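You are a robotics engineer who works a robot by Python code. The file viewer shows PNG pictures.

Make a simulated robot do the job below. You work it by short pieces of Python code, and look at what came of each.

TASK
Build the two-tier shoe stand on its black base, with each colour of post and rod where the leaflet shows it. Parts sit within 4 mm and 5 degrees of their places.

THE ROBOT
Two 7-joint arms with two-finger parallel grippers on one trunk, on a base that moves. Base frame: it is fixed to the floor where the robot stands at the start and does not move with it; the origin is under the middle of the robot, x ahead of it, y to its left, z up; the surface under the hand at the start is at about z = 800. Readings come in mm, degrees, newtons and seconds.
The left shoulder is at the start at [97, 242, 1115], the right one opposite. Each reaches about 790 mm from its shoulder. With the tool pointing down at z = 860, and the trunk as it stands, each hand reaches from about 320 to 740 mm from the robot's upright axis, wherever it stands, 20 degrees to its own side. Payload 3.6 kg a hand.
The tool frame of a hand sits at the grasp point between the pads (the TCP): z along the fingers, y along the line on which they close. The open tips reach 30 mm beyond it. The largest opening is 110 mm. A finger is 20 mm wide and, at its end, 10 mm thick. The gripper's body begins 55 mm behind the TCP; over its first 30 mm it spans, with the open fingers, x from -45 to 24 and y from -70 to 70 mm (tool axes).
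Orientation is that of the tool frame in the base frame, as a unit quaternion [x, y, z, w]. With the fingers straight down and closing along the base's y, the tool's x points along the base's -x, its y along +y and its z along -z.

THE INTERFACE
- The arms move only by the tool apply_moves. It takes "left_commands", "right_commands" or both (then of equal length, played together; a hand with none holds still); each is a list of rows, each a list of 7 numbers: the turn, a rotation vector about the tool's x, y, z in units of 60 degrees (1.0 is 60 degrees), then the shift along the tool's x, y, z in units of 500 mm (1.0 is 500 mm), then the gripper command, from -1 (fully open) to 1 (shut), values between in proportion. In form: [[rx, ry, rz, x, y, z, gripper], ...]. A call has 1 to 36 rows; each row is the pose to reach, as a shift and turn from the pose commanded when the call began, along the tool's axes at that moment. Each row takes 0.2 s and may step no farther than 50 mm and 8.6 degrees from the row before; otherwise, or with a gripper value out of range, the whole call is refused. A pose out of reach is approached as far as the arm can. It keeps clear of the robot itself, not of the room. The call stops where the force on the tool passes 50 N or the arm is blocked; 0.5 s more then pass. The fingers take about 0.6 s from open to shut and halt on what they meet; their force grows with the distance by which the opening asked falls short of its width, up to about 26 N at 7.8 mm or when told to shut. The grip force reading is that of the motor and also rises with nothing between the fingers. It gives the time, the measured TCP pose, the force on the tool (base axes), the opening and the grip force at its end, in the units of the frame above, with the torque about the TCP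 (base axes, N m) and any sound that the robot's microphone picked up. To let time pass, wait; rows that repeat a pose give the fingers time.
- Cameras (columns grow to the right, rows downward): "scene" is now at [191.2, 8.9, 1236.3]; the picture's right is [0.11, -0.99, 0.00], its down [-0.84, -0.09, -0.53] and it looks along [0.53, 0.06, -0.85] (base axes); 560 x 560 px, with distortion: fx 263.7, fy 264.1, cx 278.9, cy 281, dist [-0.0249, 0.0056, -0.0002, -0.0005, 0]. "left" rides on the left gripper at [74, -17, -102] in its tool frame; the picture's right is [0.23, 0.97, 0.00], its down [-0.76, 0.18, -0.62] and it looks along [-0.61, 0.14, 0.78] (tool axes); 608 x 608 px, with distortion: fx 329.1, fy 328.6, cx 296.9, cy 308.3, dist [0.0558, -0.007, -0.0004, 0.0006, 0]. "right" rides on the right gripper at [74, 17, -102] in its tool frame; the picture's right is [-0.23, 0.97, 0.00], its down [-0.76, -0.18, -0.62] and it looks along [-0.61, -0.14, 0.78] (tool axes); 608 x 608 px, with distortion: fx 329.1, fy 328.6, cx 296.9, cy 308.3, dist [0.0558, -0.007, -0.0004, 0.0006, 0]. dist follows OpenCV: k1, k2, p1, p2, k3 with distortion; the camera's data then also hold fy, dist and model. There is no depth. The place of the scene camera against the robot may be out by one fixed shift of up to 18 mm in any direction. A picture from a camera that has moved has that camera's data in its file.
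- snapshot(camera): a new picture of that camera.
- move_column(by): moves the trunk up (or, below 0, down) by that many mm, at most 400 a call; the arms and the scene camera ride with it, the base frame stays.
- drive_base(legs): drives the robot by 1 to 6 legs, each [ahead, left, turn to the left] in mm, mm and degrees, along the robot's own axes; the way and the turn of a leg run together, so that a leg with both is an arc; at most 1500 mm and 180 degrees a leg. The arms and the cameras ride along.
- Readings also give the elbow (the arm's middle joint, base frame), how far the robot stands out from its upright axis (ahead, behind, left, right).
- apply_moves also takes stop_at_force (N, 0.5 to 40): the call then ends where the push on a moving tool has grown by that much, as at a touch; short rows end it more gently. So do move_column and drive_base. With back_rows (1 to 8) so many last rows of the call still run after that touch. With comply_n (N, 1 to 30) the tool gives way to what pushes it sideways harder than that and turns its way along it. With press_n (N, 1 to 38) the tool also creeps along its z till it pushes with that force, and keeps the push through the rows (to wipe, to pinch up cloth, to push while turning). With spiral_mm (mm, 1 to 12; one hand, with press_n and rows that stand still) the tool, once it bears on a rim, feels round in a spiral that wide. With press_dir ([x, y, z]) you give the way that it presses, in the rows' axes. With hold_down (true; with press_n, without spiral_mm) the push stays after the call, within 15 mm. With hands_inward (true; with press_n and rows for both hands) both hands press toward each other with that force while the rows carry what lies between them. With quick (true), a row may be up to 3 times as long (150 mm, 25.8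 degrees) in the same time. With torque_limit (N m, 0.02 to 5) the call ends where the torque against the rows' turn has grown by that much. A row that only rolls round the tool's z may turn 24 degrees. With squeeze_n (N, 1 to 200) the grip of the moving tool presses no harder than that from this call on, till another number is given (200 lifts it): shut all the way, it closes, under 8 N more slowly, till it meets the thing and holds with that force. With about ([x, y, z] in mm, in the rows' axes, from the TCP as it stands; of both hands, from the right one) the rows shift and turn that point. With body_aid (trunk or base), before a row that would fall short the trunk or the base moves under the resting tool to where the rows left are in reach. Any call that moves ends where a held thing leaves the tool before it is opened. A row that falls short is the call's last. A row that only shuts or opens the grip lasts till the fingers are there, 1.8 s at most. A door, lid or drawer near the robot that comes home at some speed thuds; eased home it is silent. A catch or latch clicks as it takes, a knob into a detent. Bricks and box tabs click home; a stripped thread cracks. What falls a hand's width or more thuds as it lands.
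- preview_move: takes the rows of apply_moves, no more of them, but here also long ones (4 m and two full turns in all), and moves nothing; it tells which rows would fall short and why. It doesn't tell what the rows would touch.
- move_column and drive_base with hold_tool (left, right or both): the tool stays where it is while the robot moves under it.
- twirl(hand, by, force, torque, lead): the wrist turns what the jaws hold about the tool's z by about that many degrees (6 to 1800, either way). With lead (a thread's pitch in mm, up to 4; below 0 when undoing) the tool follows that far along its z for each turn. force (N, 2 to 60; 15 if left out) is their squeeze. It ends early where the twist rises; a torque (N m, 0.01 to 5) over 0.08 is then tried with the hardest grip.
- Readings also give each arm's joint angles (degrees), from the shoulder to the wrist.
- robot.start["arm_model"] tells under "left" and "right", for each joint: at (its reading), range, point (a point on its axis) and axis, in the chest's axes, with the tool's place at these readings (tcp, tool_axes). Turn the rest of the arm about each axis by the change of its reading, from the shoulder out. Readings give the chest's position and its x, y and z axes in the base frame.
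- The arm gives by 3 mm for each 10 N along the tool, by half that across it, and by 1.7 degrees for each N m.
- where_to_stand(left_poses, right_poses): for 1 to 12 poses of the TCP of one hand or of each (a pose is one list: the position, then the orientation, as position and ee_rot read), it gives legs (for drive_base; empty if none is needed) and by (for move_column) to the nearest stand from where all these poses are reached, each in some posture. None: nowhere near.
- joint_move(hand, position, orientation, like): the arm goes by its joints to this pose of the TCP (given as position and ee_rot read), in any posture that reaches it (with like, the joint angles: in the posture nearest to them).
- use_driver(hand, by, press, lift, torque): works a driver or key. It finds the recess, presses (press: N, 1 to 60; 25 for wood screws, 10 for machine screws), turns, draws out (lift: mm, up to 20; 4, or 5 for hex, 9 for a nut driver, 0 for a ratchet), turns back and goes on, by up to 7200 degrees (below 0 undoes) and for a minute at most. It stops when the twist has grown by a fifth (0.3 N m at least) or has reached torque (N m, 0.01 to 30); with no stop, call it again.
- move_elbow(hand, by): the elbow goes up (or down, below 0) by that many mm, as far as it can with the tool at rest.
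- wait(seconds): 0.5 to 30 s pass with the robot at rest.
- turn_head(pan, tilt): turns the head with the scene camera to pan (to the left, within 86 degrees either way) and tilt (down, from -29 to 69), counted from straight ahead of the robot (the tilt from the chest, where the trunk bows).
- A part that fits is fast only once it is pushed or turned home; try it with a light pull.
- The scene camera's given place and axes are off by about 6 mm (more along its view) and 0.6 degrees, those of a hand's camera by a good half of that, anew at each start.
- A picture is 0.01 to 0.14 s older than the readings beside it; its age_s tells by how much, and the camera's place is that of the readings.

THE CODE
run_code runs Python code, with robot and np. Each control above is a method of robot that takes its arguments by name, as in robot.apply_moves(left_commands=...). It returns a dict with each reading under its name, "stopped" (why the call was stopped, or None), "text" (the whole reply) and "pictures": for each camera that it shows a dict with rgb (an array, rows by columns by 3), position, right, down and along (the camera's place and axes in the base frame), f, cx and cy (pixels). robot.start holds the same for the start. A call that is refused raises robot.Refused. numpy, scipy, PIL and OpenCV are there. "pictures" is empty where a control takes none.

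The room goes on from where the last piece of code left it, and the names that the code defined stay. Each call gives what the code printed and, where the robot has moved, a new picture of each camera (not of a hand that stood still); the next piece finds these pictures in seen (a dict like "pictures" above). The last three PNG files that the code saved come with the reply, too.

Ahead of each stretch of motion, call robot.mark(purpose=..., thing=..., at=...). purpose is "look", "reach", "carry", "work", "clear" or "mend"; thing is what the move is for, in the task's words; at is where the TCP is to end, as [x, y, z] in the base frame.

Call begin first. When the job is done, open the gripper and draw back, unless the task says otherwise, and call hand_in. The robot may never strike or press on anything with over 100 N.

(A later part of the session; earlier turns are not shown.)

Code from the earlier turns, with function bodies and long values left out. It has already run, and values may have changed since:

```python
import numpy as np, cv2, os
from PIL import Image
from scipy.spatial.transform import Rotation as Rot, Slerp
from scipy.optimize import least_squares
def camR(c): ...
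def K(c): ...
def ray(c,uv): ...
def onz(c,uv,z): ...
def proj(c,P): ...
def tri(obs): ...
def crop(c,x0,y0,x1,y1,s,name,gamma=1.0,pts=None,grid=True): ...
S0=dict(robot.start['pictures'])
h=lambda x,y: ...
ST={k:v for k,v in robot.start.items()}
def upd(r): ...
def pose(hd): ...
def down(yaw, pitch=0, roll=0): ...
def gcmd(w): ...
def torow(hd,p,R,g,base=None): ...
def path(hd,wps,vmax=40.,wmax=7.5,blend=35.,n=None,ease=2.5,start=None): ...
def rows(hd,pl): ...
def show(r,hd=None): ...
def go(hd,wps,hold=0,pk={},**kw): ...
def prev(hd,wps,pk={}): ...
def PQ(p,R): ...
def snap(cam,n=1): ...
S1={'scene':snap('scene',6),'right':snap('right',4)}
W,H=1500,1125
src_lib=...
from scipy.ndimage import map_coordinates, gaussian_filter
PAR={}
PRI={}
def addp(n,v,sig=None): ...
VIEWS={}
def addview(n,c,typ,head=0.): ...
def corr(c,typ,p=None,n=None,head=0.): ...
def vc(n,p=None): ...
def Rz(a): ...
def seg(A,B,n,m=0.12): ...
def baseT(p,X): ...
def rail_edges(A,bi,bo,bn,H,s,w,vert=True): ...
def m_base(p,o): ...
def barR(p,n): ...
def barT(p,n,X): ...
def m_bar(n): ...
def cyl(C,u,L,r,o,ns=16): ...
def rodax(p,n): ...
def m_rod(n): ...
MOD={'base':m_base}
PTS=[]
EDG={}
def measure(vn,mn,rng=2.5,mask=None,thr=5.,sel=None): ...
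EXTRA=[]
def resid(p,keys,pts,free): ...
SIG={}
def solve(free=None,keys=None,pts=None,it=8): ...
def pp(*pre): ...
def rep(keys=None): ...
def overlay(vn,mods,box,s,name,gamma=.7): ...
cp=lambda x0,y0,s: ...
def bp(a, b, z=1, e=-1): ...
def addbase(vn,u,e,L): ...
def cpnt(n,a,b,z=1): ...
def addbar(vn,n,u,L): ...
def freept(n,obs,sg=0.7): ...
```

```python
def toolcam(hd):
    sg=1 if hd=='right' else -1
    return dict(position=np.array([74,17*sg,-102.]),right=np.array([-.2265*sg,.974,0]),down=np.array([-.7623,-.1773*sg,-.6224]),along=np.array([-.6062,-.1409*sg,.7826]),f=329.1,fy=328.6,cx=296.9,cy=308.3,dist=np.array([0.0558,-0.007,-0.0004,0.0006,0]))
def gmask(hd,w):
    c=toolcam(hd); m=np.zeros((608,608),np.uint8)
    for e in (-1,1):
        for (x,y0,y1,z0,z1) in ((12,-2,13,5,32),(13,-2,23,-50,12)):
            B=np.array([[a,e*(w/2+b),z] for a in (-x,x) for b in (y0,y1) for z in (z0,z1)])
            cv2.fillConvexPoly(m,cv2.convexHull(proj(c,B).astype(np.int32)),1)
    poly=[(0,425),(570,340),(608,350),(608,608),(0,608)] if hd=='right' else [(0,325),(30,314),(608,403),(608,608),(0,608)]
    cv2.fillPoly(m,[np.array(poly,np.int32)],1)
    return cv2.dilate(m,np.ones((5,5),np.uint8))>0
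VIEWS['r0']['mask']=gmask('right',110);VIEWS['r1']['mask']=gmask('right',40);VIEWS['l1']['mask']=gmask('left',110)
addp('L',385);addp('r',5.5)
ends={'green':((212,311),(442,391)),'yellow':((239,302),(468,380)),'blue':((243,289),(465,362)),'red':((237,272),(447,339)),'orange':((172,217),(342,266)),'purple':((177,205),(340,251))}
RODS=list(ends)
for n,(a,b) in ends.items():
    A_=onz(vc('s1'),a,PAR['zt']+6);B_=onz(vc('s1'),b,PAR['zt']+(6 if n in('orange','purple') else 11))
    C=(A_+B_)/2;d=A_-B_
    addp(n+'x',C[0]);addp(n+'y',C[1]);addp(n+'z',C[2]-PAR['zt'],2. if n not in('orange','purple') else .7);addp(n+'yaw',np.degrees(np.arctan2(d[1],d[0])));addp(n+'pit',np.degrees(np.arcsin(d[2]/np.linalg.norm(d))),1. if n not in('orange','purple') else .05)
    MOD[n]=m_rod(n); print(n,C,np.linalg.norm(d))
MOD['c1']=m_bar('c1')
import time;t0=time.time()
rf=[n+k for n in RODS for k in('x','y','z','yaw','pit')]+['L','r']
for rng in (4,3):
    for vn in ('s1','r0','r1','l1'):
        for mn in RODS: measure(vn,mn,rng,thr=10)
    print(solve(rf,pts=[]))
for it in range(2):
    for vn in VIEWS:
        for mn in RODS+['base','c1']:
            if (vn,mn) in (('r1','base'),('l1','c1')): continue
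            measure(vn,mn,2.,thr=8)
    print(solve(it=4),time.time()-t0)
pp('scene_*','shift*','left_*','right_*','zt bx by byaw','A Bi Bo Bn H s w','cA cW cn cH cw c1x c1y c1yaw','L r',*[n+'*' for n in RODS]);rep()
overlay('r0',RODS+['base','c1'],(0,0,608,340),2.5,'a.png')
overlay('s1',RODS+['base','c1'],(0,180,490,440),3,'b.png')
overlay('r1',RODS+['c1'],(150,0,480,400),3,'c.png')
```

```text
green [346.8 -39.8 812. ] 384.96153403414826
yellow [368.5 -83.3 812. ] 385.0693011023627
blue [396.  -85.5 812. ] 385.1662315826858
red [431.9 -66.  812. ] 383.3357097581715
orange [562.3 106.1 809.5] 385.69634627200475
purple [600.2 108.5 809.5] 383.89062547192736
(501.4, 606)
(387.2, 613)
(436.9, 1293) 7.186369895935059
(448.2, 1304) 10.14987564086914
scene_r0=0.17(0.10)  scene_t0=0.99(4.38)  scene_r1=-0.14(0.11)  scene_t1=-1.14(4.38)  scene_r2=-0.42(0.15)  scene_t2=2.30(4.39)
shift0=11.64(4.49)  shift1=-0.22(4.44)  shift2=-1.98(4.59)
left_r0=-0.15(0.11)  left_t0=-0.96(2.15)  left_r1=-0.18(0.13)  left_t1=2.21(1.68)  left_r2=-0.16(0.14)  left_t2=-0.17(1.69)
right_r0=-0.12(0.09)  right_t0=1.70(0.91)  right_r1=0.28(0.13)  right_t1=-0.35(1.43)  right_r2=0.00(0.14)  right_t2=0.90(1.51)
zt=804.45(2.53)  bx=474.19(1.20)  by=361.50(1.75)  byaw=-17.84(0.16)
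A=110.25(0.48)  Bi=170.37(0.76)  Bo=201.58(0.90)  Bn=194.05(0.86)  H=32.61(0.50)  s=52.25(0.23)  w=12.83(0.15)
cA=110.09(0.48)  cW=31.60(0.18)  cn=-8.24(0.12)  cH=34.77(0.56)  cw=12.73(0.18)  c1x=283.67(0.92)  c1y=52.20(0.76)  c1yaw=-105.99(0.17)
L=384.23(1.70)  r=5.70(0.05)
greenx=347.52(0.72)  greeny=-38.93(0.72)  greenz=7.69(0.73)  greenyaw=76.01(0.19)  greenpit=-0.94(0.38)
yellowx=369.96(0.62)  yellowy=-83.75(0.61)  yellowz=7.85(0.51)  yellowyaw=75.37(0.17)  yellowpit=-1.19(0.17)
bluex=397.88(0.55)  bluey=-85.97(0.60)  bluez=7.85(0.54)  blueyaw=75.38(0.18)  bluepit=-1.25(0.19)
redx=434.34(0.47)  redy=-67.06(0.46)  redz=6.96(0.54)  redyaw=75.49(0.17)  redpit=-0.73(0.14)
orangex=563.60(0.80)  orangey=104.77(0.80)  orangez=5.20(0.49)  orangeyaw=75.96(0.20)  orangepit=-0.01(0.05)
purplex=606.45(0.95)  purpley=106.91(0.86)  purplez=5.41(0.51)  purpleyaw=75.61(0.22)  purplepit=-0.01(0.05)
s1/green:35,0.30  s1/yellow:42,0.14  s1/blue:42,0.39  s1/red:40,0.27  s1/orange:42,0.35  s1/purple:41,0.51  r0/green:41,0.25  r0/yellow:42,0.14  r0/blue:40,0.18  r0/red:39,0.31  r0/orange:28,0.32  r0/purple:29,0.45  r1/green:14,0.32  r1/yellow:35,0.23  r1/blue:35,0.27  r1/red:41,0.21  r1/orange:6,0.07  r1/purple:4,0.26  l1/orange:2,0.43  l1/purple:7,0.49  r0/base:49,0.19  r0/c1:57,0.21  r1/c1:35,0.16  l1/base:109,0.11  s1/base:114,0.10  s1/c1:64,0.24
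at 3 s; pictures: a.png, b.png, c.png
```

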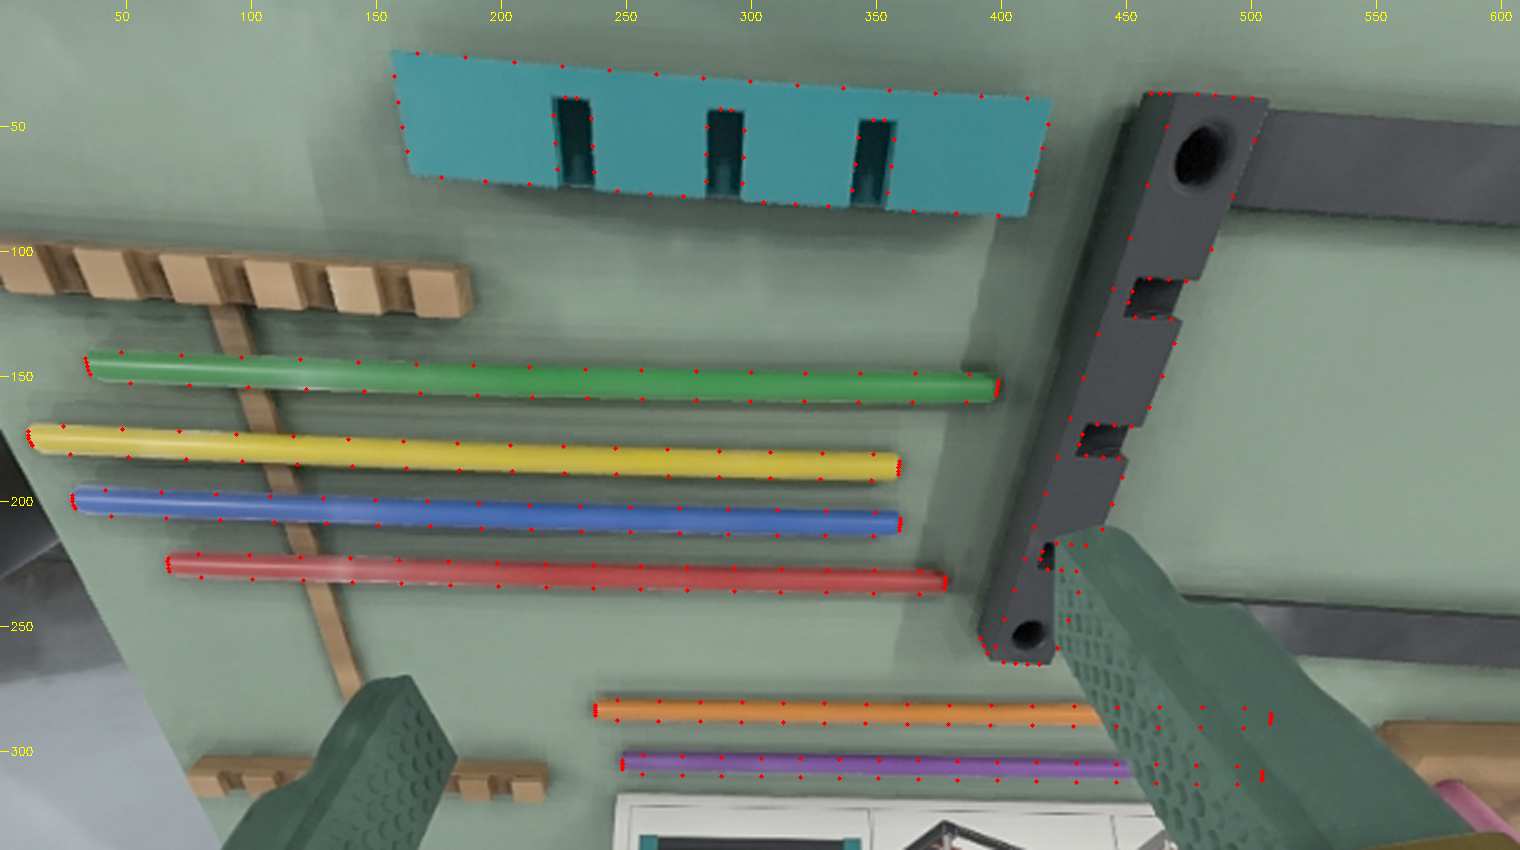

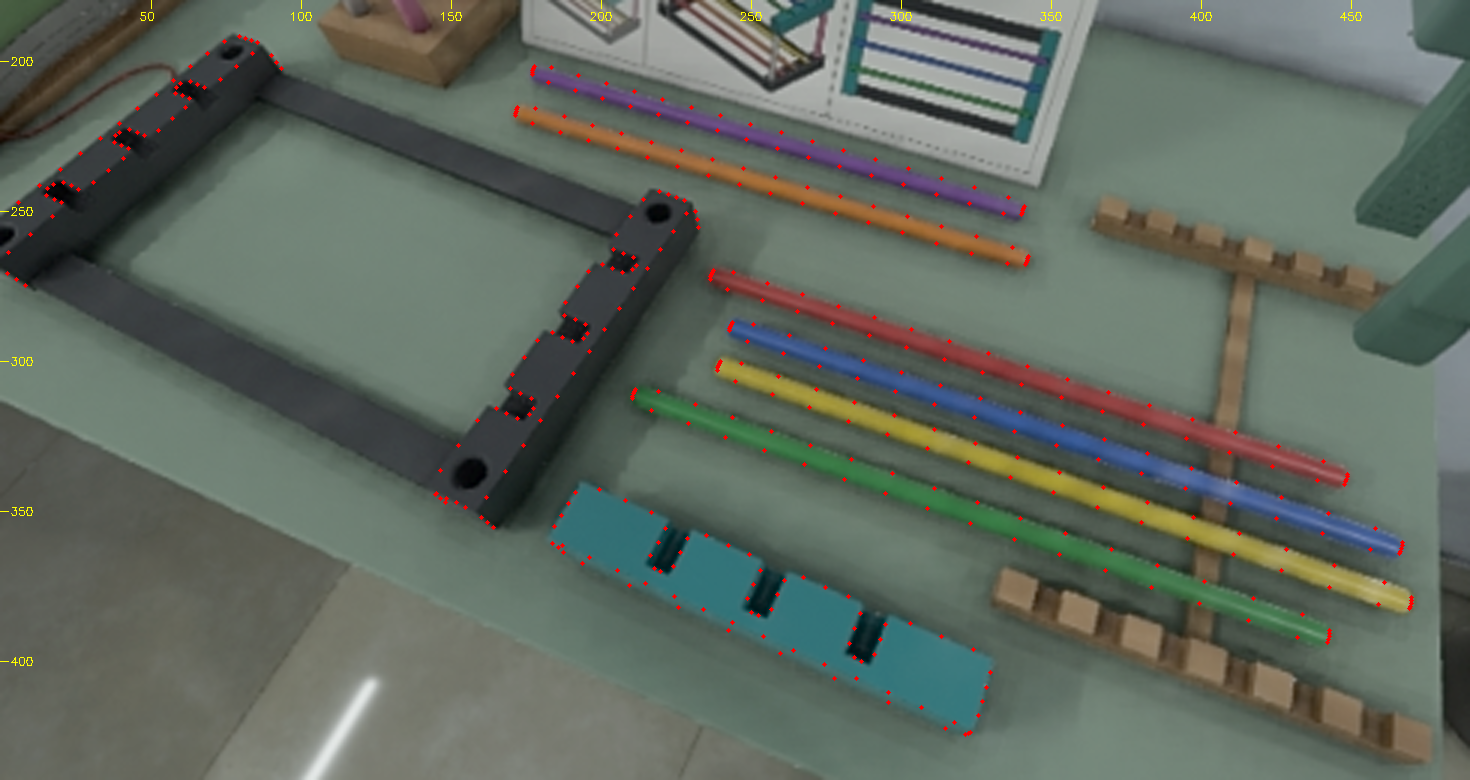

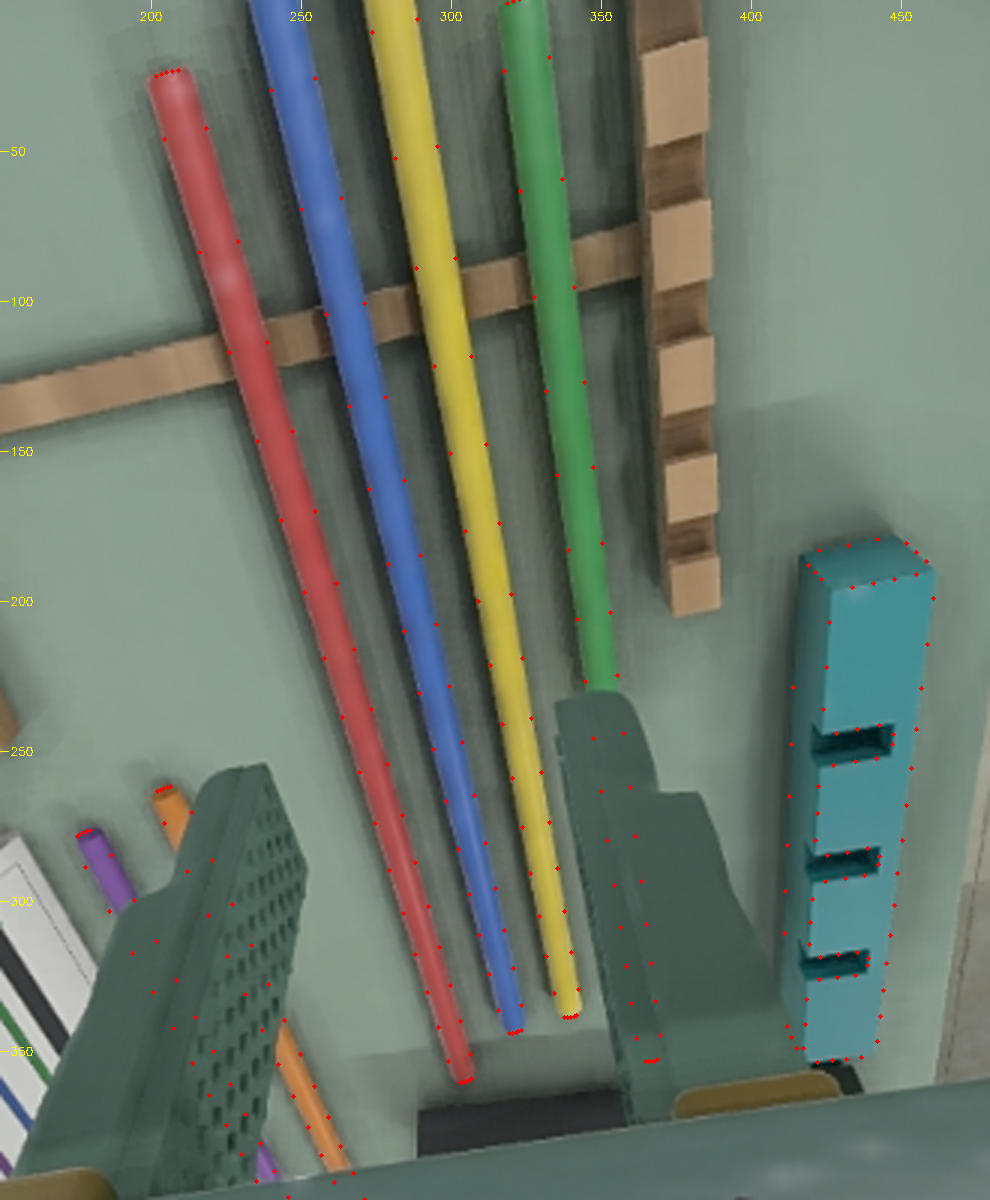

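```python
zt=PAR['zt']; s1=vc('s1'); l1=vc('l1'); r0=vc('r0'); r1=vc('r1')
print('table edge',onz(s1,(1,313),zt),onz(s1,(478,526),zt),onz(l1,(135,3),zt),onz(l1,(605,290),zt))
print('table far',onz(s1,(476,216),zt),onz(s1,(20,108),zt))
print('black thing if on floor',onz(l1,(457,185),0),onz(l1,(545,255),0))
print('leaflet bottom',onz(s1,(346,241),zt),onz(s1,(174,193.5),zt),onz(r0,(246.5,317.5),zt),onz(r1,(156,277.5),zt))
a=onz(s1,(346,241),zt);b=onz(s1,(174,193.5),zt)
ul=(b-a)/np.linalg.norm(b-a); nl=np.array([ul[1],-ul[0],0])
def f(x):
    up=np.array([0,0,1])*np.cos(x[0])+nl*np.sin(x[0])
    return np.r_[proj(s1,a+up*x[1])[0]-(403,64),proj(s1,b+up*x[1])[0]-(174,32)]
o=least_squares(f,[.2,300]);print('lean',np.degrees(o.x[0]),o.x[1],o.fun, 'purple to leaflet',(a-rodax(PAR,'purple')[0])@nl)
u=cp(60,80,7)
print('holder bottom',onz(s1,u(620,906),zt),onz(s1,u(374,838),zt),onz(s1,u(795,730),zt))
print('holder top corners',tri([(s1,u(582,826)),(l1,h(404,617))]),tri([(s1,u(320,753)),(l1,h(521,658))]))
hz=zt+35
for nm,bt,tp in (('white near',(418,722),(143,250)),('pink near',(560,758),(313,288)),('white far',(527,617),(291,156)),('pink far',(661,658),(456,187))):
    B=onz(s1,u(*bt),hz)
    o=least_squares(lambda x:proj(s1,B+[0,0,x[0]])[0]-u(*tp),[150]); print(nm,B,o.x,o.fun)
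print('far bar top',[onz(s1,u(*q),zt+35) for q in((295,400),(773,520),(320,382),(795,475),(682,452),(625,492))])
print('base front',onz(s1,(275,446),250),onz(s1,(275,446),150))
crop(S1['left'],170,290,290,370,9,'a.png',0.7)
```

```text
table edge [347.4 527.3 804.4] [ 147.9 -246.   804.4] [281.4 287.6 804.4] [455.9 958.5 804.4]
table far [ 699.2 -393.6  804.4] [1054.5  979.2  804.4]
black thing if on floor [ 536.1 1090.6    0. ] [ 717.5 1585.4    0. ]
leaflet bottom [587.7 -92.7 804.4] [691.9 318.1 804.4] [585.4 -92.5 804.4] [585.2 -90.7 804.4]
lean 30.599496890548853 303.2326795240076 [-0.6 -0.2 -0.  -0. ] purple to leaflet 30.91228973835385
holder bottom [633.6 360.9 804.4] [656.5 458.3 804.4] [727.  332.4 804.4]
holder top corners (array([628.5, 363.5, 827.2]), [array([-0.7,  5.2]), array([-2.5,  6.8])]) (array([648.3, 460.1, 830.9]), [array([-0.6,  5.4]), array([-2.4,  7. ])])
white near [675.  432.2 839.4] [147.3] [-0.6  0.4]
pink near [662.5 377.6 839.4] [146.9] [-0.2  0.1]
white far [733.1 419.  839.4] [146.1] [ 0.2 -0.1]
pink far [716.  363.8 839.4] [147.1] [-0.8  0.4]
far bar top [array([856.1, 566.6, 839.4]), array([797.5, 352.7, 839.4]), array([869.3, 562.9, 839.4]), array([826. , 354.2, 839.4]), array([836.4, 401.8, 839.4]), array([809. , 413.4, 839.4])]
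base front [203.3  17.9 250. ] [203.   18.9 150. ]
at 3 s; pictures: a.png
```

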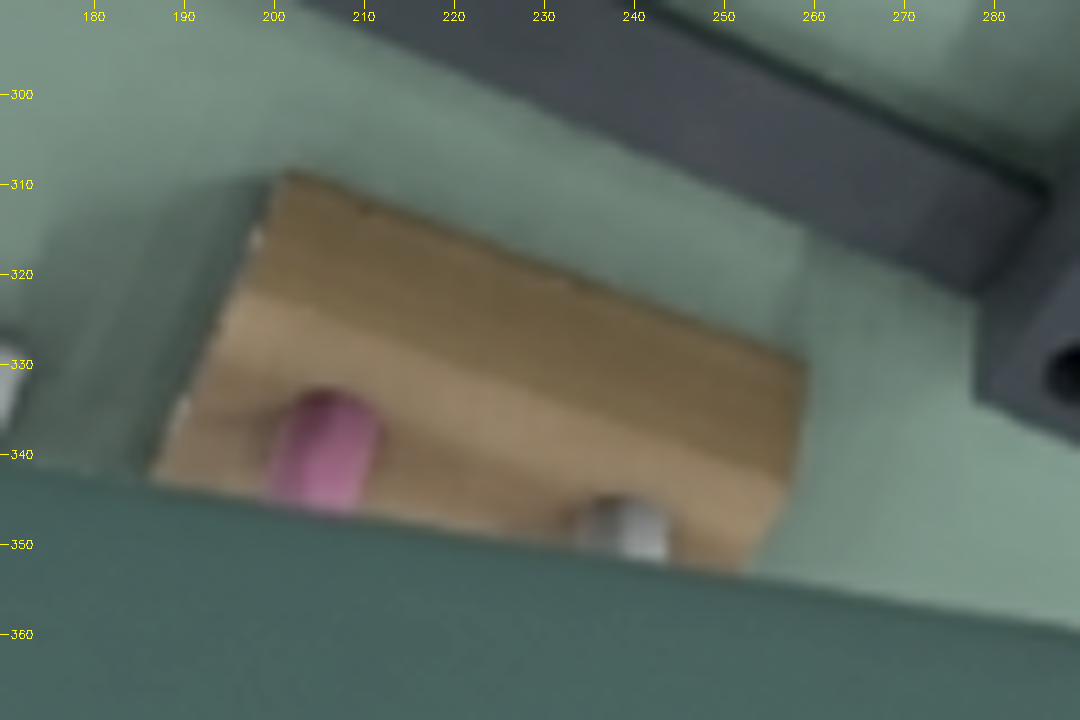

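```python
addp('ha',94.5);addp('hb',186)
def hole(ea,eb,dz=0,p=None):
    p=p or PAR; return baseT(p,(ea*p['ha'],eb*p['hb'],p['H']+dz))[0]
for vn,uv in (('r0',cp(380,25,5)(506,188)),('r0',cp(380,25,5)(160,1146)),('l1',cp(0,0,5)(190,204)),('l1',cp(0,0,5)(124,1073)),('l1',cp(265,205,8)(800,280)),('l1',cp(265,205,8)(207,1013))):
    X=onz(vc(vn),uv,zt+PAR['H']); print(vn,Rz(-PAR['byaw'])@(X-[PAR['bx'],PAR['by'],zt]))
bc=lambda a,b,z:baseT(PAR,(a,b,z))[0]
Rp=[PQ((347,-39,836),down(76)),PQ((370,-84,836),down(76)),PQ((606,107,836),down(76)),PQ(bc(-52,0,55),down(72)),PQ(bc(52,0,55),down(72)),PQ(bc(-52,0,250),down(72)),PQ(bc(52,0,250),down(72)),PQ((284,52,840),down(74)),PQ(bc(0,-186,230),down(-18))]
Lp=[PQ((834,459,840),down(-104)),PQ((834,459,1060),down(-104)),PQ((716,364,1030),down(-18)),PQ(bc(94,-186,200),down(-50)),PQ(bc(-94,-186,200),down(-50)),PQ(bc(94,186,200),down(-18)),PQ(bc(-94,186,200),down(-18)),PQ(bc(0,186,230),down(-18))]
print(robot.where_to_stand(right_poses=Rp)['text'])
print(robot.where_to_stand(left_poses=Lp)['text'])
print(robot.where_to_stand(left_poses=Lp[2:],right_poses=Rp)['text'])
print(robot.where_to_stand(left_poses=Lp,right_poses=Rp)['text'])
print(robot.where_to_stand(left_poses=Lp[:2])['text'])
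```

```text
r0 [ -94.6 -185.7   32.6]
r0 [  94.1 -186.1   32.6]
l1 [ -94.8 -185.7   32.6]
l1 [  93.3 -185.8   32.6]
l1 [-95.2 185.9  32.6]
l1 [ 93.7 185.2  32.6]
legs: [[75.0, 375.0, 0.0]]
by: 100.0
legs: [[75.0, 375.0, 0.0], [0.0, 0.0, -60.0]]
by: -100.0
legs: None
by: None
legs: None
by: None
legs: [[150.0, 300.0, 0.0], [0.0, 0.0, -30.0]]
by: 0.0
at 3 s; pictures: scene
```

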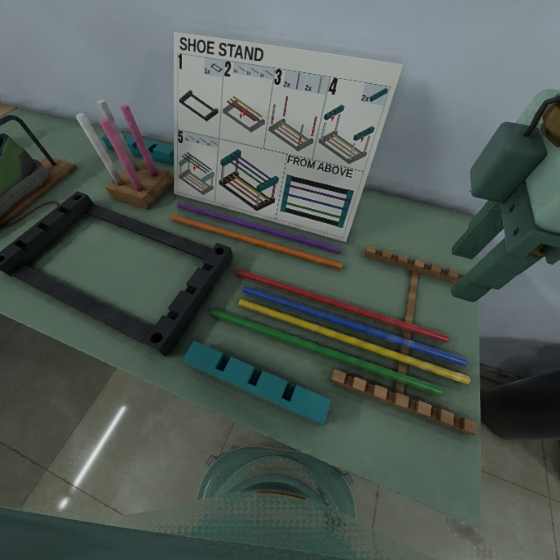

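```python
AM=robot.start['arm_model']
def fk(hd,q,full=False):
    m=AM[hd]; R=np.eye(3); t=np.zeros(3); ax=[];pt=[]
    for i in range(7):
        a=np.array(m['axis'][i]);a=a/np.linalg.norm(a);p=np.array(m['point'][i])
        ax.append(R@a);pt.append(R@p+t)
        Ri=cv2.Rodrigues(a*np.radians(q[i]-m['at'][i]))[0]
        t=t+R@(p-Ri@p); R=R@Ri
    P=R@np.array(m['tcp'])+t; Rt=R@np.array(m['tool_axes']).T
    return (P,Rt,np.array(ax),np.array(pt)) if full else (P,Rt)
def chest(stand=None,dz=0):
    if stand is None: return np.array(ST['chest position']),np.array(ST['chest axes']).T
    x,y,hh=stand
    return np.array([x,y,dz])+Rz(hh)@np.array([79.,-2.5,1119]),Rz(hh)@np.array(robot.start['chest axes']).T
def ik(hd,p,R,q0,ch,it=60):
    c,Rc=ch; pt=Rc.T@(np.array(p)-c); Rt=Rc.T@R.as_matrix(); q=np.array(q0,float); rg=np.array(AM[hd]['range']); mid=rg.mean(1); hw=(rg[:,1]-rg[:,0])/2
    for k in range(it):
        P,Rr,ax,ps=fk(hd,q,True)
        e=np.r_[pt-P,cv2.Rodrigues(Rt@Rr.T)[0].ravel()*200]
        J=np.vstack([np.cross(ax,P-ps).T,ax.T*200])
        Jp=J.T@np.linalg.inv(J@J.T+np.eye(6)*(30 if k<it-10 else 3))
        z=-((q-mid)/hw)**7*0.15*(k<it-10)
        dq=Jp@e+(np.eye(7)-Jp@J)@z
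        dq*=min(1,.3/(abs(dq).max()+1e-9)); q=np.clip(q+np.degrees(dq),rg[:,0]+1,rg[:,1]-1)
    P,Rr,ax,ps=fk(hd,q,True)
    err=np.linalg.norm(np.r_[pt-P,cv2.Rodrigues(Rt@Rr.T)[0].ravel()*200])
    return q,err,min((q-rg[:,0]).min(),(rg[:,1]-q).min()),Rc@ps[3]+c
c,Rc=chest();P,Rr=fk('right',ST['right_joint angles']);print(Rc@P+c,ST['right_position'])
TH=-14.35
def uv2(u,v): return (Rz(TH)@[u,v,0])[:2]
Rp=dict(green=((347,-39,836),76),yellow=((370,-84,836),76),purple=((606,107,836),76),lowN=(bc(-52,0,55),72),lowF=(bc(52,0,55),72),topN=(bc(-52,0,250),72),topF=(bc(52,0,250),72),bar1=((284,52,840),74),bar1R=(bc(0,-186,230),162))
Lp=dict(bar2=((834,459,840),-104),bar2up=((834,459,1060),-104),post=((716,364,1030),-18),FR=(bc(94,-186,200),-50),NR=(bc(-94,-186,200),-50),FL=(bc(94,186,200),-18),NL=(bc(-94,186,200),-18),bar2L=(bc(0,186,230),-18))
for u,v,hh,dz in [(0,380,TH,0),(30,380,TH,0),(0,430,TH,0),(0,400,TH,-80),(0,330,TH,0)]:
    ch=chest((*uv2(u,v),hh),dz); print('stand',u,v,hh,dz,uv2(u,v))
    for hd,D in (('right',Rp),('left',Lp)):
        s=''
        for n,(p,y) in D.items():
            q,e,m,el=ik(hd,p,down(y),ST[hd+'_joint angles'],ch); s+=f'{n}:e{e:.0f} m{m:.0f} j4={q[3]:.0f}| '
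        print('  ',s)
```

```text
[ 364.8 -149.6 1051.7] [365.4, -150.5, 1051.2]
stand 0 380 -14.35 0 [ 94.2 368.1]
   green:e0 m8 j4=136| yellow:e0 m17 j4=127| purple:e0 m48 j4=84| lowN:e0 m17 j4=106| lowF:e0 m21 j4=90| topN:e0 m16 j4=103| topF:e0 m18 j4=86| bar1:e90 m1 j4=143| bar1R:e0 m16 j4=128| 
   bar2:e170 m1 j4=42| bar2up:e121 m1 j4=41| post:e83 m1 j4=73| FR:e255 m1 j4=98| NR:e224 m1 j4=127| FL:e0 m17 j4=112| NL:e55 m1 j4=143| bar2L:e0 m14 j4=130| 
stand 30 380 -14.35 0 [123.2 360.7]
   green:e0 m2 j4=142| yellow:e0 m11 j4=133| purple:e0 m51 j4=93| lowN:e0 m16 j4=110| lowF:e0 m21 j4=96| topN:e0 m16 j4=106| topF:e0 m17 j4=92| bar1:e137 m1 j4=143| bar1R:e0 m11 j4=133| 
   bar2:e114 m1 j4=53| bar2up:e91 m1 j4=45| post:e50 m1 j4=82| FR:e246 m1 j4=103| NR:e229 m1 j4=130| FL:e0 m19 j4=119| NL:e94 m1 j4=143| bar2L:e0 m8 j4=136| 
stand 0 430 -14.35 0 [106.6 416.6]
   green:e0 m12 j4=132| yellow:e0 m22 j4=122| purple:e0 m53 j4=87| lowN:e0 m26 j4=116| lowF:e0 m30 j4=100| topN:e0 m16 j4=112| topF:e0 m17 j4=96| bar1:e78 m1 j4=143| bar1R:e0 m12 j4=132| 
   bar2:e191 m1 j4=47| bar2up:e177 m1 j4=39| post:e132 m1 j4=72| FR:e313 m1 j4=96| NR:e278 m1 j4=123| FL:e0 m12 j4=112| NL:e62 m1 j4=143| bar2L:e0 m13 j4=131| 
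stand 0 400 -14.35 -80 [ 99.1 387.5]
   green:e0 m6 j4=138| yellow:e0 m16 j4=128| purple:e0 m41 j4=88| lowN:e0 m21 j4=112| lowF:e0 m25 j4=95| topN:e0 m2 j4=98| topF:e0 m4 j4=81| bar1:e105 m1 j4=143| bar1R:e0 m1 j4=121| 
   bar2:e146 m1 j4=43| bar2up:e152 m1 j4=39| post:e124 m1 j4=66| FR:e277 m1 j4=92| NR:e229 m1 j4=118| FL:e0 m10 j4=106| NL:e7 m1 j4=143| bar2L:e0 m1 j4=122| 
stand 0 330 -14.35 0 [ 81.8 319.7]
   green:e0 m5 j4=139| yellow:e0 m13 j4=131| purple:e0 m41 j4=79| lowN:e0 m9 j4=95| lowF:e0 m11 j4=78| topN:e0 m9 j4=91| topF:e0 m11 j4=74| bar1:e83 m1 j4=143| bar1R:e0 m18 j4=122| 
   bar2:e177 m1 j4=33| bar2up:e175 m1 j4=20| post:e36 m1 j4=73| FR:e197 m1 j4=101| NR:e170 m1 j4=131| FL:e0 m22 j4=110| NL:e33 m1 j4=143| bar2L:e0 m16 j4=128|
at 3 s; pictures: none, as the robot has not moved
```

```python
rng_=np.random.default_rng(0)
def ikm(hd,p,R,ch,n=10):
    rg=np.array(AM[hd]['range']); best={}
    seeds=[ST[hd+'_joint angles']]+[[rng_.uniform(30,140),rng_.uniform(10,110),rng_.uniform(-100,0),90,s5,s6,0] for s5,s6 in [(140,-100),(-140,-100),(30,100),(-30,100),(100,-60),(60,60),(-100,100),(120,100)][:n]]
    for q0 in seeds:
        q,e,m,el=ik(hd,p,R,q0,ch,45)
        k=('-' if q[5]<0 else '+')+('p' if q[4]>0 else 'n')
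        sc_=m if e<1.5 else -e
        if k not in best or sc_>best[k][0]: best[k]=(sc_,q,el)
    return best
t0=time.time()
for u,v,hh,dz in [(0,400,TH,0),(0,400,-30,0)]:
    ch=chest((*uv2(u,v),hh),dz); print('stand',u,v,hh,dz,uv2(u,v))
    for hd,D in (('right',Rp),('left',Lp)):
        for n,(p,y) in D.items():
            b=ikm(hd,p,down(y),ch)
            print('  ',n,' | '.join(f'{k} {v[0]:.0f} {np.round(v[1]).astype(int)} ez{v[2][2]:.0f}' for k,v in sorted(b.items()) if v[0]>-30))
print(time.time()-t0)
```

```text
stand 0 400 -14.35 0 [ 99.1 387.5]
   green +n 9 [  88   85  -96  135 -133   92  114] ez1099 | -p 9 [ 86  85 -93 135 102 -92 -11] ez1098
   yellow +n 19 [  96   85 -102  125 -128   90  105] ez1103 | -p 19 [ 84  85 -89 125 106 -92 -22] ez1098
   purple +n 35 [  92   29  -91   85 -129  100  116] ez1064 | -p 51 [  93   29  -92   85  113 -100   -3] ez1066
   lowN +n 7 [  86   -2  -90  111 -145  118  165] ez1029 | -p 21 [  87   -2  -91  111  114 -116   64] ez1033
   lowF +n 21 [  91    2  -90   94 -136  110  151] ez1055 | -p 25 [  91    2  -90   94  114 -110   41] ez1055
   topN +n 12 [ 158   -5 -110  107  -55   72  159] ez1364 | -p 16 [ 124   -1  -82  107  148 -110   58] ez1231
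   topF +n 24 [ 133    1 -100   90  -89   98  148] ez1270 | -n 1 [ 168  -20 -140   90 -163  -69  -22] ez1368 | -p 18 [ 118    1  -83   90  146 -120   45] ez1202
   bar1 
   bar1R +n 15 [128  37 -93 129 -99 105  62] ez1230 | -p 15 [ 121   36  -86  129  148 -113  -46] ez1203
   bar2 +n 13 [  97    8 -108   15 -102   95   68] ez1074 | +p 13 [95 -6 94 15 57 98 51] ez1072 | -p 13 [  89    7  -48   15   81 -106  -51] ez1063
   bar2up +n -10 [ 116    2 -109    3 -116  127   45] ez1180 | -p -14 [ 115    3  -45    3   89 -129  -44] ez1201
   post +n -3 [ 124   20 -108   69 -101  107 -171] ez1219 | -p 25 [ 111   21  -84   69  139 -126   90] ez1162
   FR +n 7 [ 122  -10  -99   74  -99  101 -165] ez1213 | -p 14 [ 115   -9  -90   74  139 -112   85] ez1180
   NR +n 12 [ 125  -11  -88  109  -99   97 -127] ez1231 | -p 12 [126 -11 -89 109 140 -95 111] ez1238
   FL +n 9 [ 122   54  -99  112 -114  112 -163] ez1179 | -p 25 [ 122   54 -100  112  139 -112   90] ez1180
   NL 
   bar2L +n 13 [ 120   64  -86  131 -114  124 -158] ez1166 | -p 13 [ 128   64  -95  131  150 -118  104] ez1183
stand 0 400 -30 0 [ 99.1 387.5]
   green +n 22 [  96   57 -100  122 -130   94  112] ez1088 | -p 22 [  74   57  -74  122  109 -111   -7] ez1029
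   yellow +n 31 [  86   57  -86  112 -133  101   98] ez1062 | -p 32 [  78   57  -76  112  110 -108  -18] ez1040
   purple +n 23 [  94    0  -94   59 -125   99  103] ez1068 | +p 6 [ 64 -17 -26  59 134 144  51] ez951 | -p 24 [  92    1  -90   59  113 -102  -16] ez1059
   lowN +n 5 [  90  -18  -94   96 -138  111  156] ez1049 | -p 5 [  89  -18  -93   96  114 -112   49] ez1045
   lowF +n 3 [  94  -20  -95   74 -129  104  139] ez1073 | -p 4 [  89  -19  -90   74  113 -111   27] ez1050
   topN +n 6 [142 -17 -94  92 -78  90 153] ez1299 | -p 6 [ 126  -17  -83   92  148 -109   43] ez1236
   topF +n 3 [ 123  -20  -86   69 -109  115  130] ez1217 | -p 3 [ 119  -20  -82   69  145 -120   30] ez1201
   bar1 +n 2 [  96   54 -105  142 -138   97  137] ez1086 | -p 2 [  87   55  -95  142  103 -104   17] ez1059
   bar1R +n 30 [ 125   17  -91  114 -101  104   52] ez1232 | -p 19 [ 119   16  -85  114  145 -113  -56] ez1203
   bar2 +n 42 [  93   50  -89   62 -122   97   89] ez1077 | -p 50 [  88   50  -81   62  114 -101  -31] ez1064
   bar2up +n 41 [ 125   47 -105   58 -121  123   73] ez1197 | -p 23 [ 116   48  -87   57  141 -134  -14] ez1170
   post +n 9 [ 129   48 -110   91 -108  110 -163] ez1210 | -p 22 [ 116   49  -90   91  142 -124   98] ez1166
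   FR +n 19 [ 118   13  -94   96 -109  107 -153] ez1197 | -p 26 [ 113   14  -88   96  138 -114  100] ez1172
   NR +n 22 [ 107    2  -77  122 -121  122 -120] ez1147 | -p 22 [123   4 -88 122 139 -98 127] ez1226
   FL +n 4 [ 119   82  -92  125 -124  126 -168] ez1135 | -p 19 [  4 119   9 125 139 -88  74] ez1263
   NL 
   bar2L +n 2 [ 109   91  -69  142 -119  137 -165] ez1128 | -p 2 [ 33 128 -11 142 148 -85  72] ez1300
9.320362329483032
at 3 s; pictures: none, as the robot has not moved
```

```python
qR=[100,20,-90,100,125,-105,20];qL=[115,30,-90,90,135,-110,60]
Lp['bar2up']=((834,459,960),-104)
Lp['NL']=(bc(-94,186,175),10)
for u,v,hh in [(0,370,-20),(0,400,-20),(15,400,-20),(0,430,-20),(0,430,-24),(0,460,-24),(-20,430,-26)]:
    ch=chest((*uv2(u,v),hh),0); print('stand',u,v,hh,uv2(u,v))
    for hd,D,q0 in (('right',Rp,qR),('left',Lp,qL)):
        s=''
        for n,(p,y) in D.items():
            q,e,m,el=ik(hd,p,down(y),q0 if 'bar2' not in n or n=='bar2L' else [100,40,-85,60,120,-105,-20],ch,45); s+=f'{n}:'+(f'E{e:.0f}' if e>1.5 else f'{m:.0f}')+f'/{q[3]:.0f}  '
        print('  ',s)
```

```text
stand 0 370 -20 [ 91.7 358.5]
   green:11/133  yellow:20/124  purple:37/74  lowN:10/99  lowF:11/80  topN:11/95  topF:11/76  bar1:E56/143  bar1R:18/121  
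   bar2:39/41  bar2up:41/45  post:23/80  FR:25/89  NR:23/120  FL:23/116  NL:E73/143  bar2L:9/134  
stand 0 400 -20 [ 99.1 387.5]
   green:13/131  yellow:23/121  purple:42/77  lowN:15/105  lowF:17/87  topN:16/101  topF:17/83  bar1:E55/143  bar1R:18/124  
   bar2:41/43  bar2up:41/46  post:23/78  FR:22/83  NR:18/114  FL:24/117  NL:E84/143  bar2L:9/135  
stand 15 400 -20 [113.7 383.8]
   green:10/134  yellow:20/124  purple:44/82  lowN:14/108  lowF:17/90  topN:16/104  topF:17/86  bar1:E75/143  bar1R:17/127  
   bar2:50/52  bar2up:38/55  post:22/83  FR:22/86  NR:16/115  FL:23/121  NL:E100/143  bar2L:6/138  
stand 0 430 -20 [106.6 416.6]
   green:16/128  yellow:26/118  purple:46/79  lowN:20/111  lowF:22/93  topN:16/107  topF:17/89  bar1:E47/143  bar1R:17/126  
   bar2:41/43  bar2up:41/47  post:23/76  FR:16/75  NR:13/107  FL:24/117  NL:E91/143  bar2L:9/135  
stand 0 430 -24 [106.6 416.6]
   green:19/125  yellow:29/115  purple:39/72  lowN:16/107  lowF:17/88  topN:16/104  topF:17/84  bar1:E24/143  bar1R:18/123  
   bar2:50/52  bar2up:38/55  post:22/81  FR:22/81  NR:16/110  FL:23/121  NL:E105/143  bar2L:5/139  
stand 0 460 -24 [114.  445.6]
   green:22/122  yellow:33/111  purple:43/74  lowN:21/113  lowF:23/93  topN:16/109  topF:17/89  bar1:E12/143  bar1R:17/124  
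   bar2:50/52  bar2up:38/55  post:22/79  FR:16/73  NR:12/103  FL:23/121  NL:E109/143  bar2L:6/138  
stand -20 430 -26 [ 87.2 421.5]
   green:25/119  yellow:35/109  purple:32/61  lowN:14/102  lowF:14/80  topN:16/98  topF:13/76  bar1:3/141  bar1R:19/116  
   bar2:43/45  bar2up:40/48  post:23/78  FR:25/79  NR:20/110  FL:23/118  NL:E90/143  bar2L:8/136
at 3 s; pictures: none, as the robot has not moved
```

```python
robot.mark(purpose='reach',thing='red rod',at=[364,134,1051])
r=upd(robot.drive_base(legs=[[3.,437.,-24.5]])); show(r); print(r['robot x, y, heading'],r['chest position'],r['stands out'])
S2={k:snap(k,4) for k in('scene','left','right')}
```

```text
left p [ 591.6  696.3 1123.1] rpy [ -0.1   0.1 -24.2] F [ 0.4  0.3 -0.3] T [-0.03, 0.02, 0.01] w 109.9 gf 0.1 
   j [33.6, 132.0, -13.0, 112.9, 163.6, -104.5, 41.6] el [336.9, 836.5, 1315.1]
right p [ 366.5  135.  1050.4] rpy [ 0.2  0.1 52. ] F [ 0.5  0.2 -0.3] T [-0.07, -0.04, -0.03] w 40.4 gf 0.0 
   j [118.2, 42.6, -79.2, 129.2, 155.3, -122.5, 55.6] el [222.2, -111.7, 1185.3]
stopped: None clock 6.8
[97.9, 420.0, -24.3] [165.7, 388.8, 1117.8] [426.0, 282.0, 549.0, 498.0]
at 7 s; pictures: scene, right, left
```

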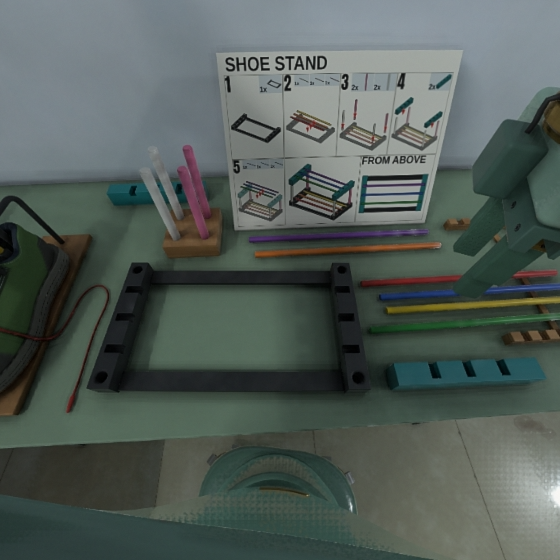

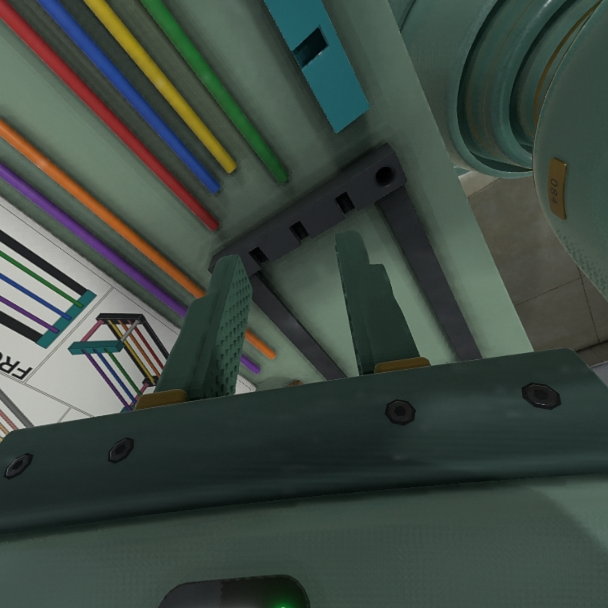

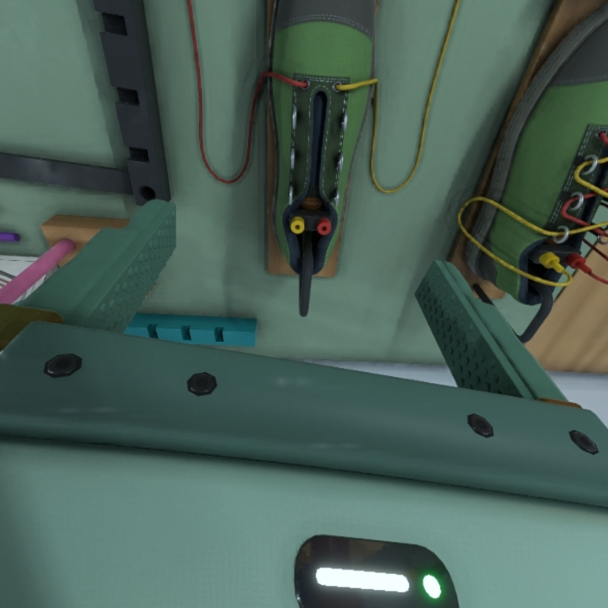

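```python
HEAD=ST['robot x, y, heading'][2]
addview('s2',S2['scene'],'scene',HEAD);addview('r2',S2['right'],'right');addview('l2',S2['left'],'left')
VIEWS['r2']['mask']=gmask('right',40);VIEWS['l2']['mask']=gmask('left',110)
def polymask(shape,polys):
    m=np.zeros(shape,np.uint8)
    for p_ in polys: cv2.fillPoly(m,[np.array(p_,np.int32)],1)
    return m>0
VIEWS['s2']['mask']=polymask((560,560),[[(445,250),(468,180),(500,110),(560,80),(560,270),(500,285),(475,303),(448,292)]])
for n,X in dict(wN=(675,432.2),pN=(662.5,377.6),wF=(733,419),pF=(716,363.8)).items():
    addp(n+'x',X[0]);addp(n+'y',X[1]);addp(n+'a',0,1.);addp(n+'b',0,1.)
addp('ptop',182);addp('pr',8)
def postax(p,n):
    u=np.array([np.radians(p[n+'a']),np.radians(p[n+'b']),1]);u/=np.linalg.norm(u)
    return np.array([p[n+'x'],p[n+'y'],p['zt']+p['ptop']+p.get(n+'dz',0)]),u   # top centre, axis
def m_post(n,Lv=140):
    def f(p,o):
        T,u=postax(p,n); P,Tn,vis=cyl(T-u*Lv/2,u,Lv,p['pr'],o,12); vis[24:29]=False; return P,Tn,vis
    return f
POSTS=['wN','pN','wF','pF']
for n in POSTS: MOD[n]=m_post(n)
addp('c2x',834);addp('c2y',459);addp('c2yaw',75.5);MOD['c2']=m_bar('c2')
overlay('s2',RODS+['base','c1','c2']+POSTS,(70,130,560,410),3,'a.png')
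overlay('r2',RODS+['base','c1'],(150,0,450,380),3,'b.png')
c=S2['scene']
M=cv2.getPerspectiveTransform(np.float32([[217,52],[464,50],[425,223],[235,230]]),np.float32([[20,20],[W-20,20],[W-20,H-20],[20,H-20]]))
Image.fromarray(np.clip(cv2.warpPerspective(c['rgb'],M,(W,H),flags=cv2.INTER_LANCZOS4)*1.45,0,255).astype(np.uint8)).save('leaf.png')
```

```text
at 7 s; pictures: a.png, b.png, leaf.png
```

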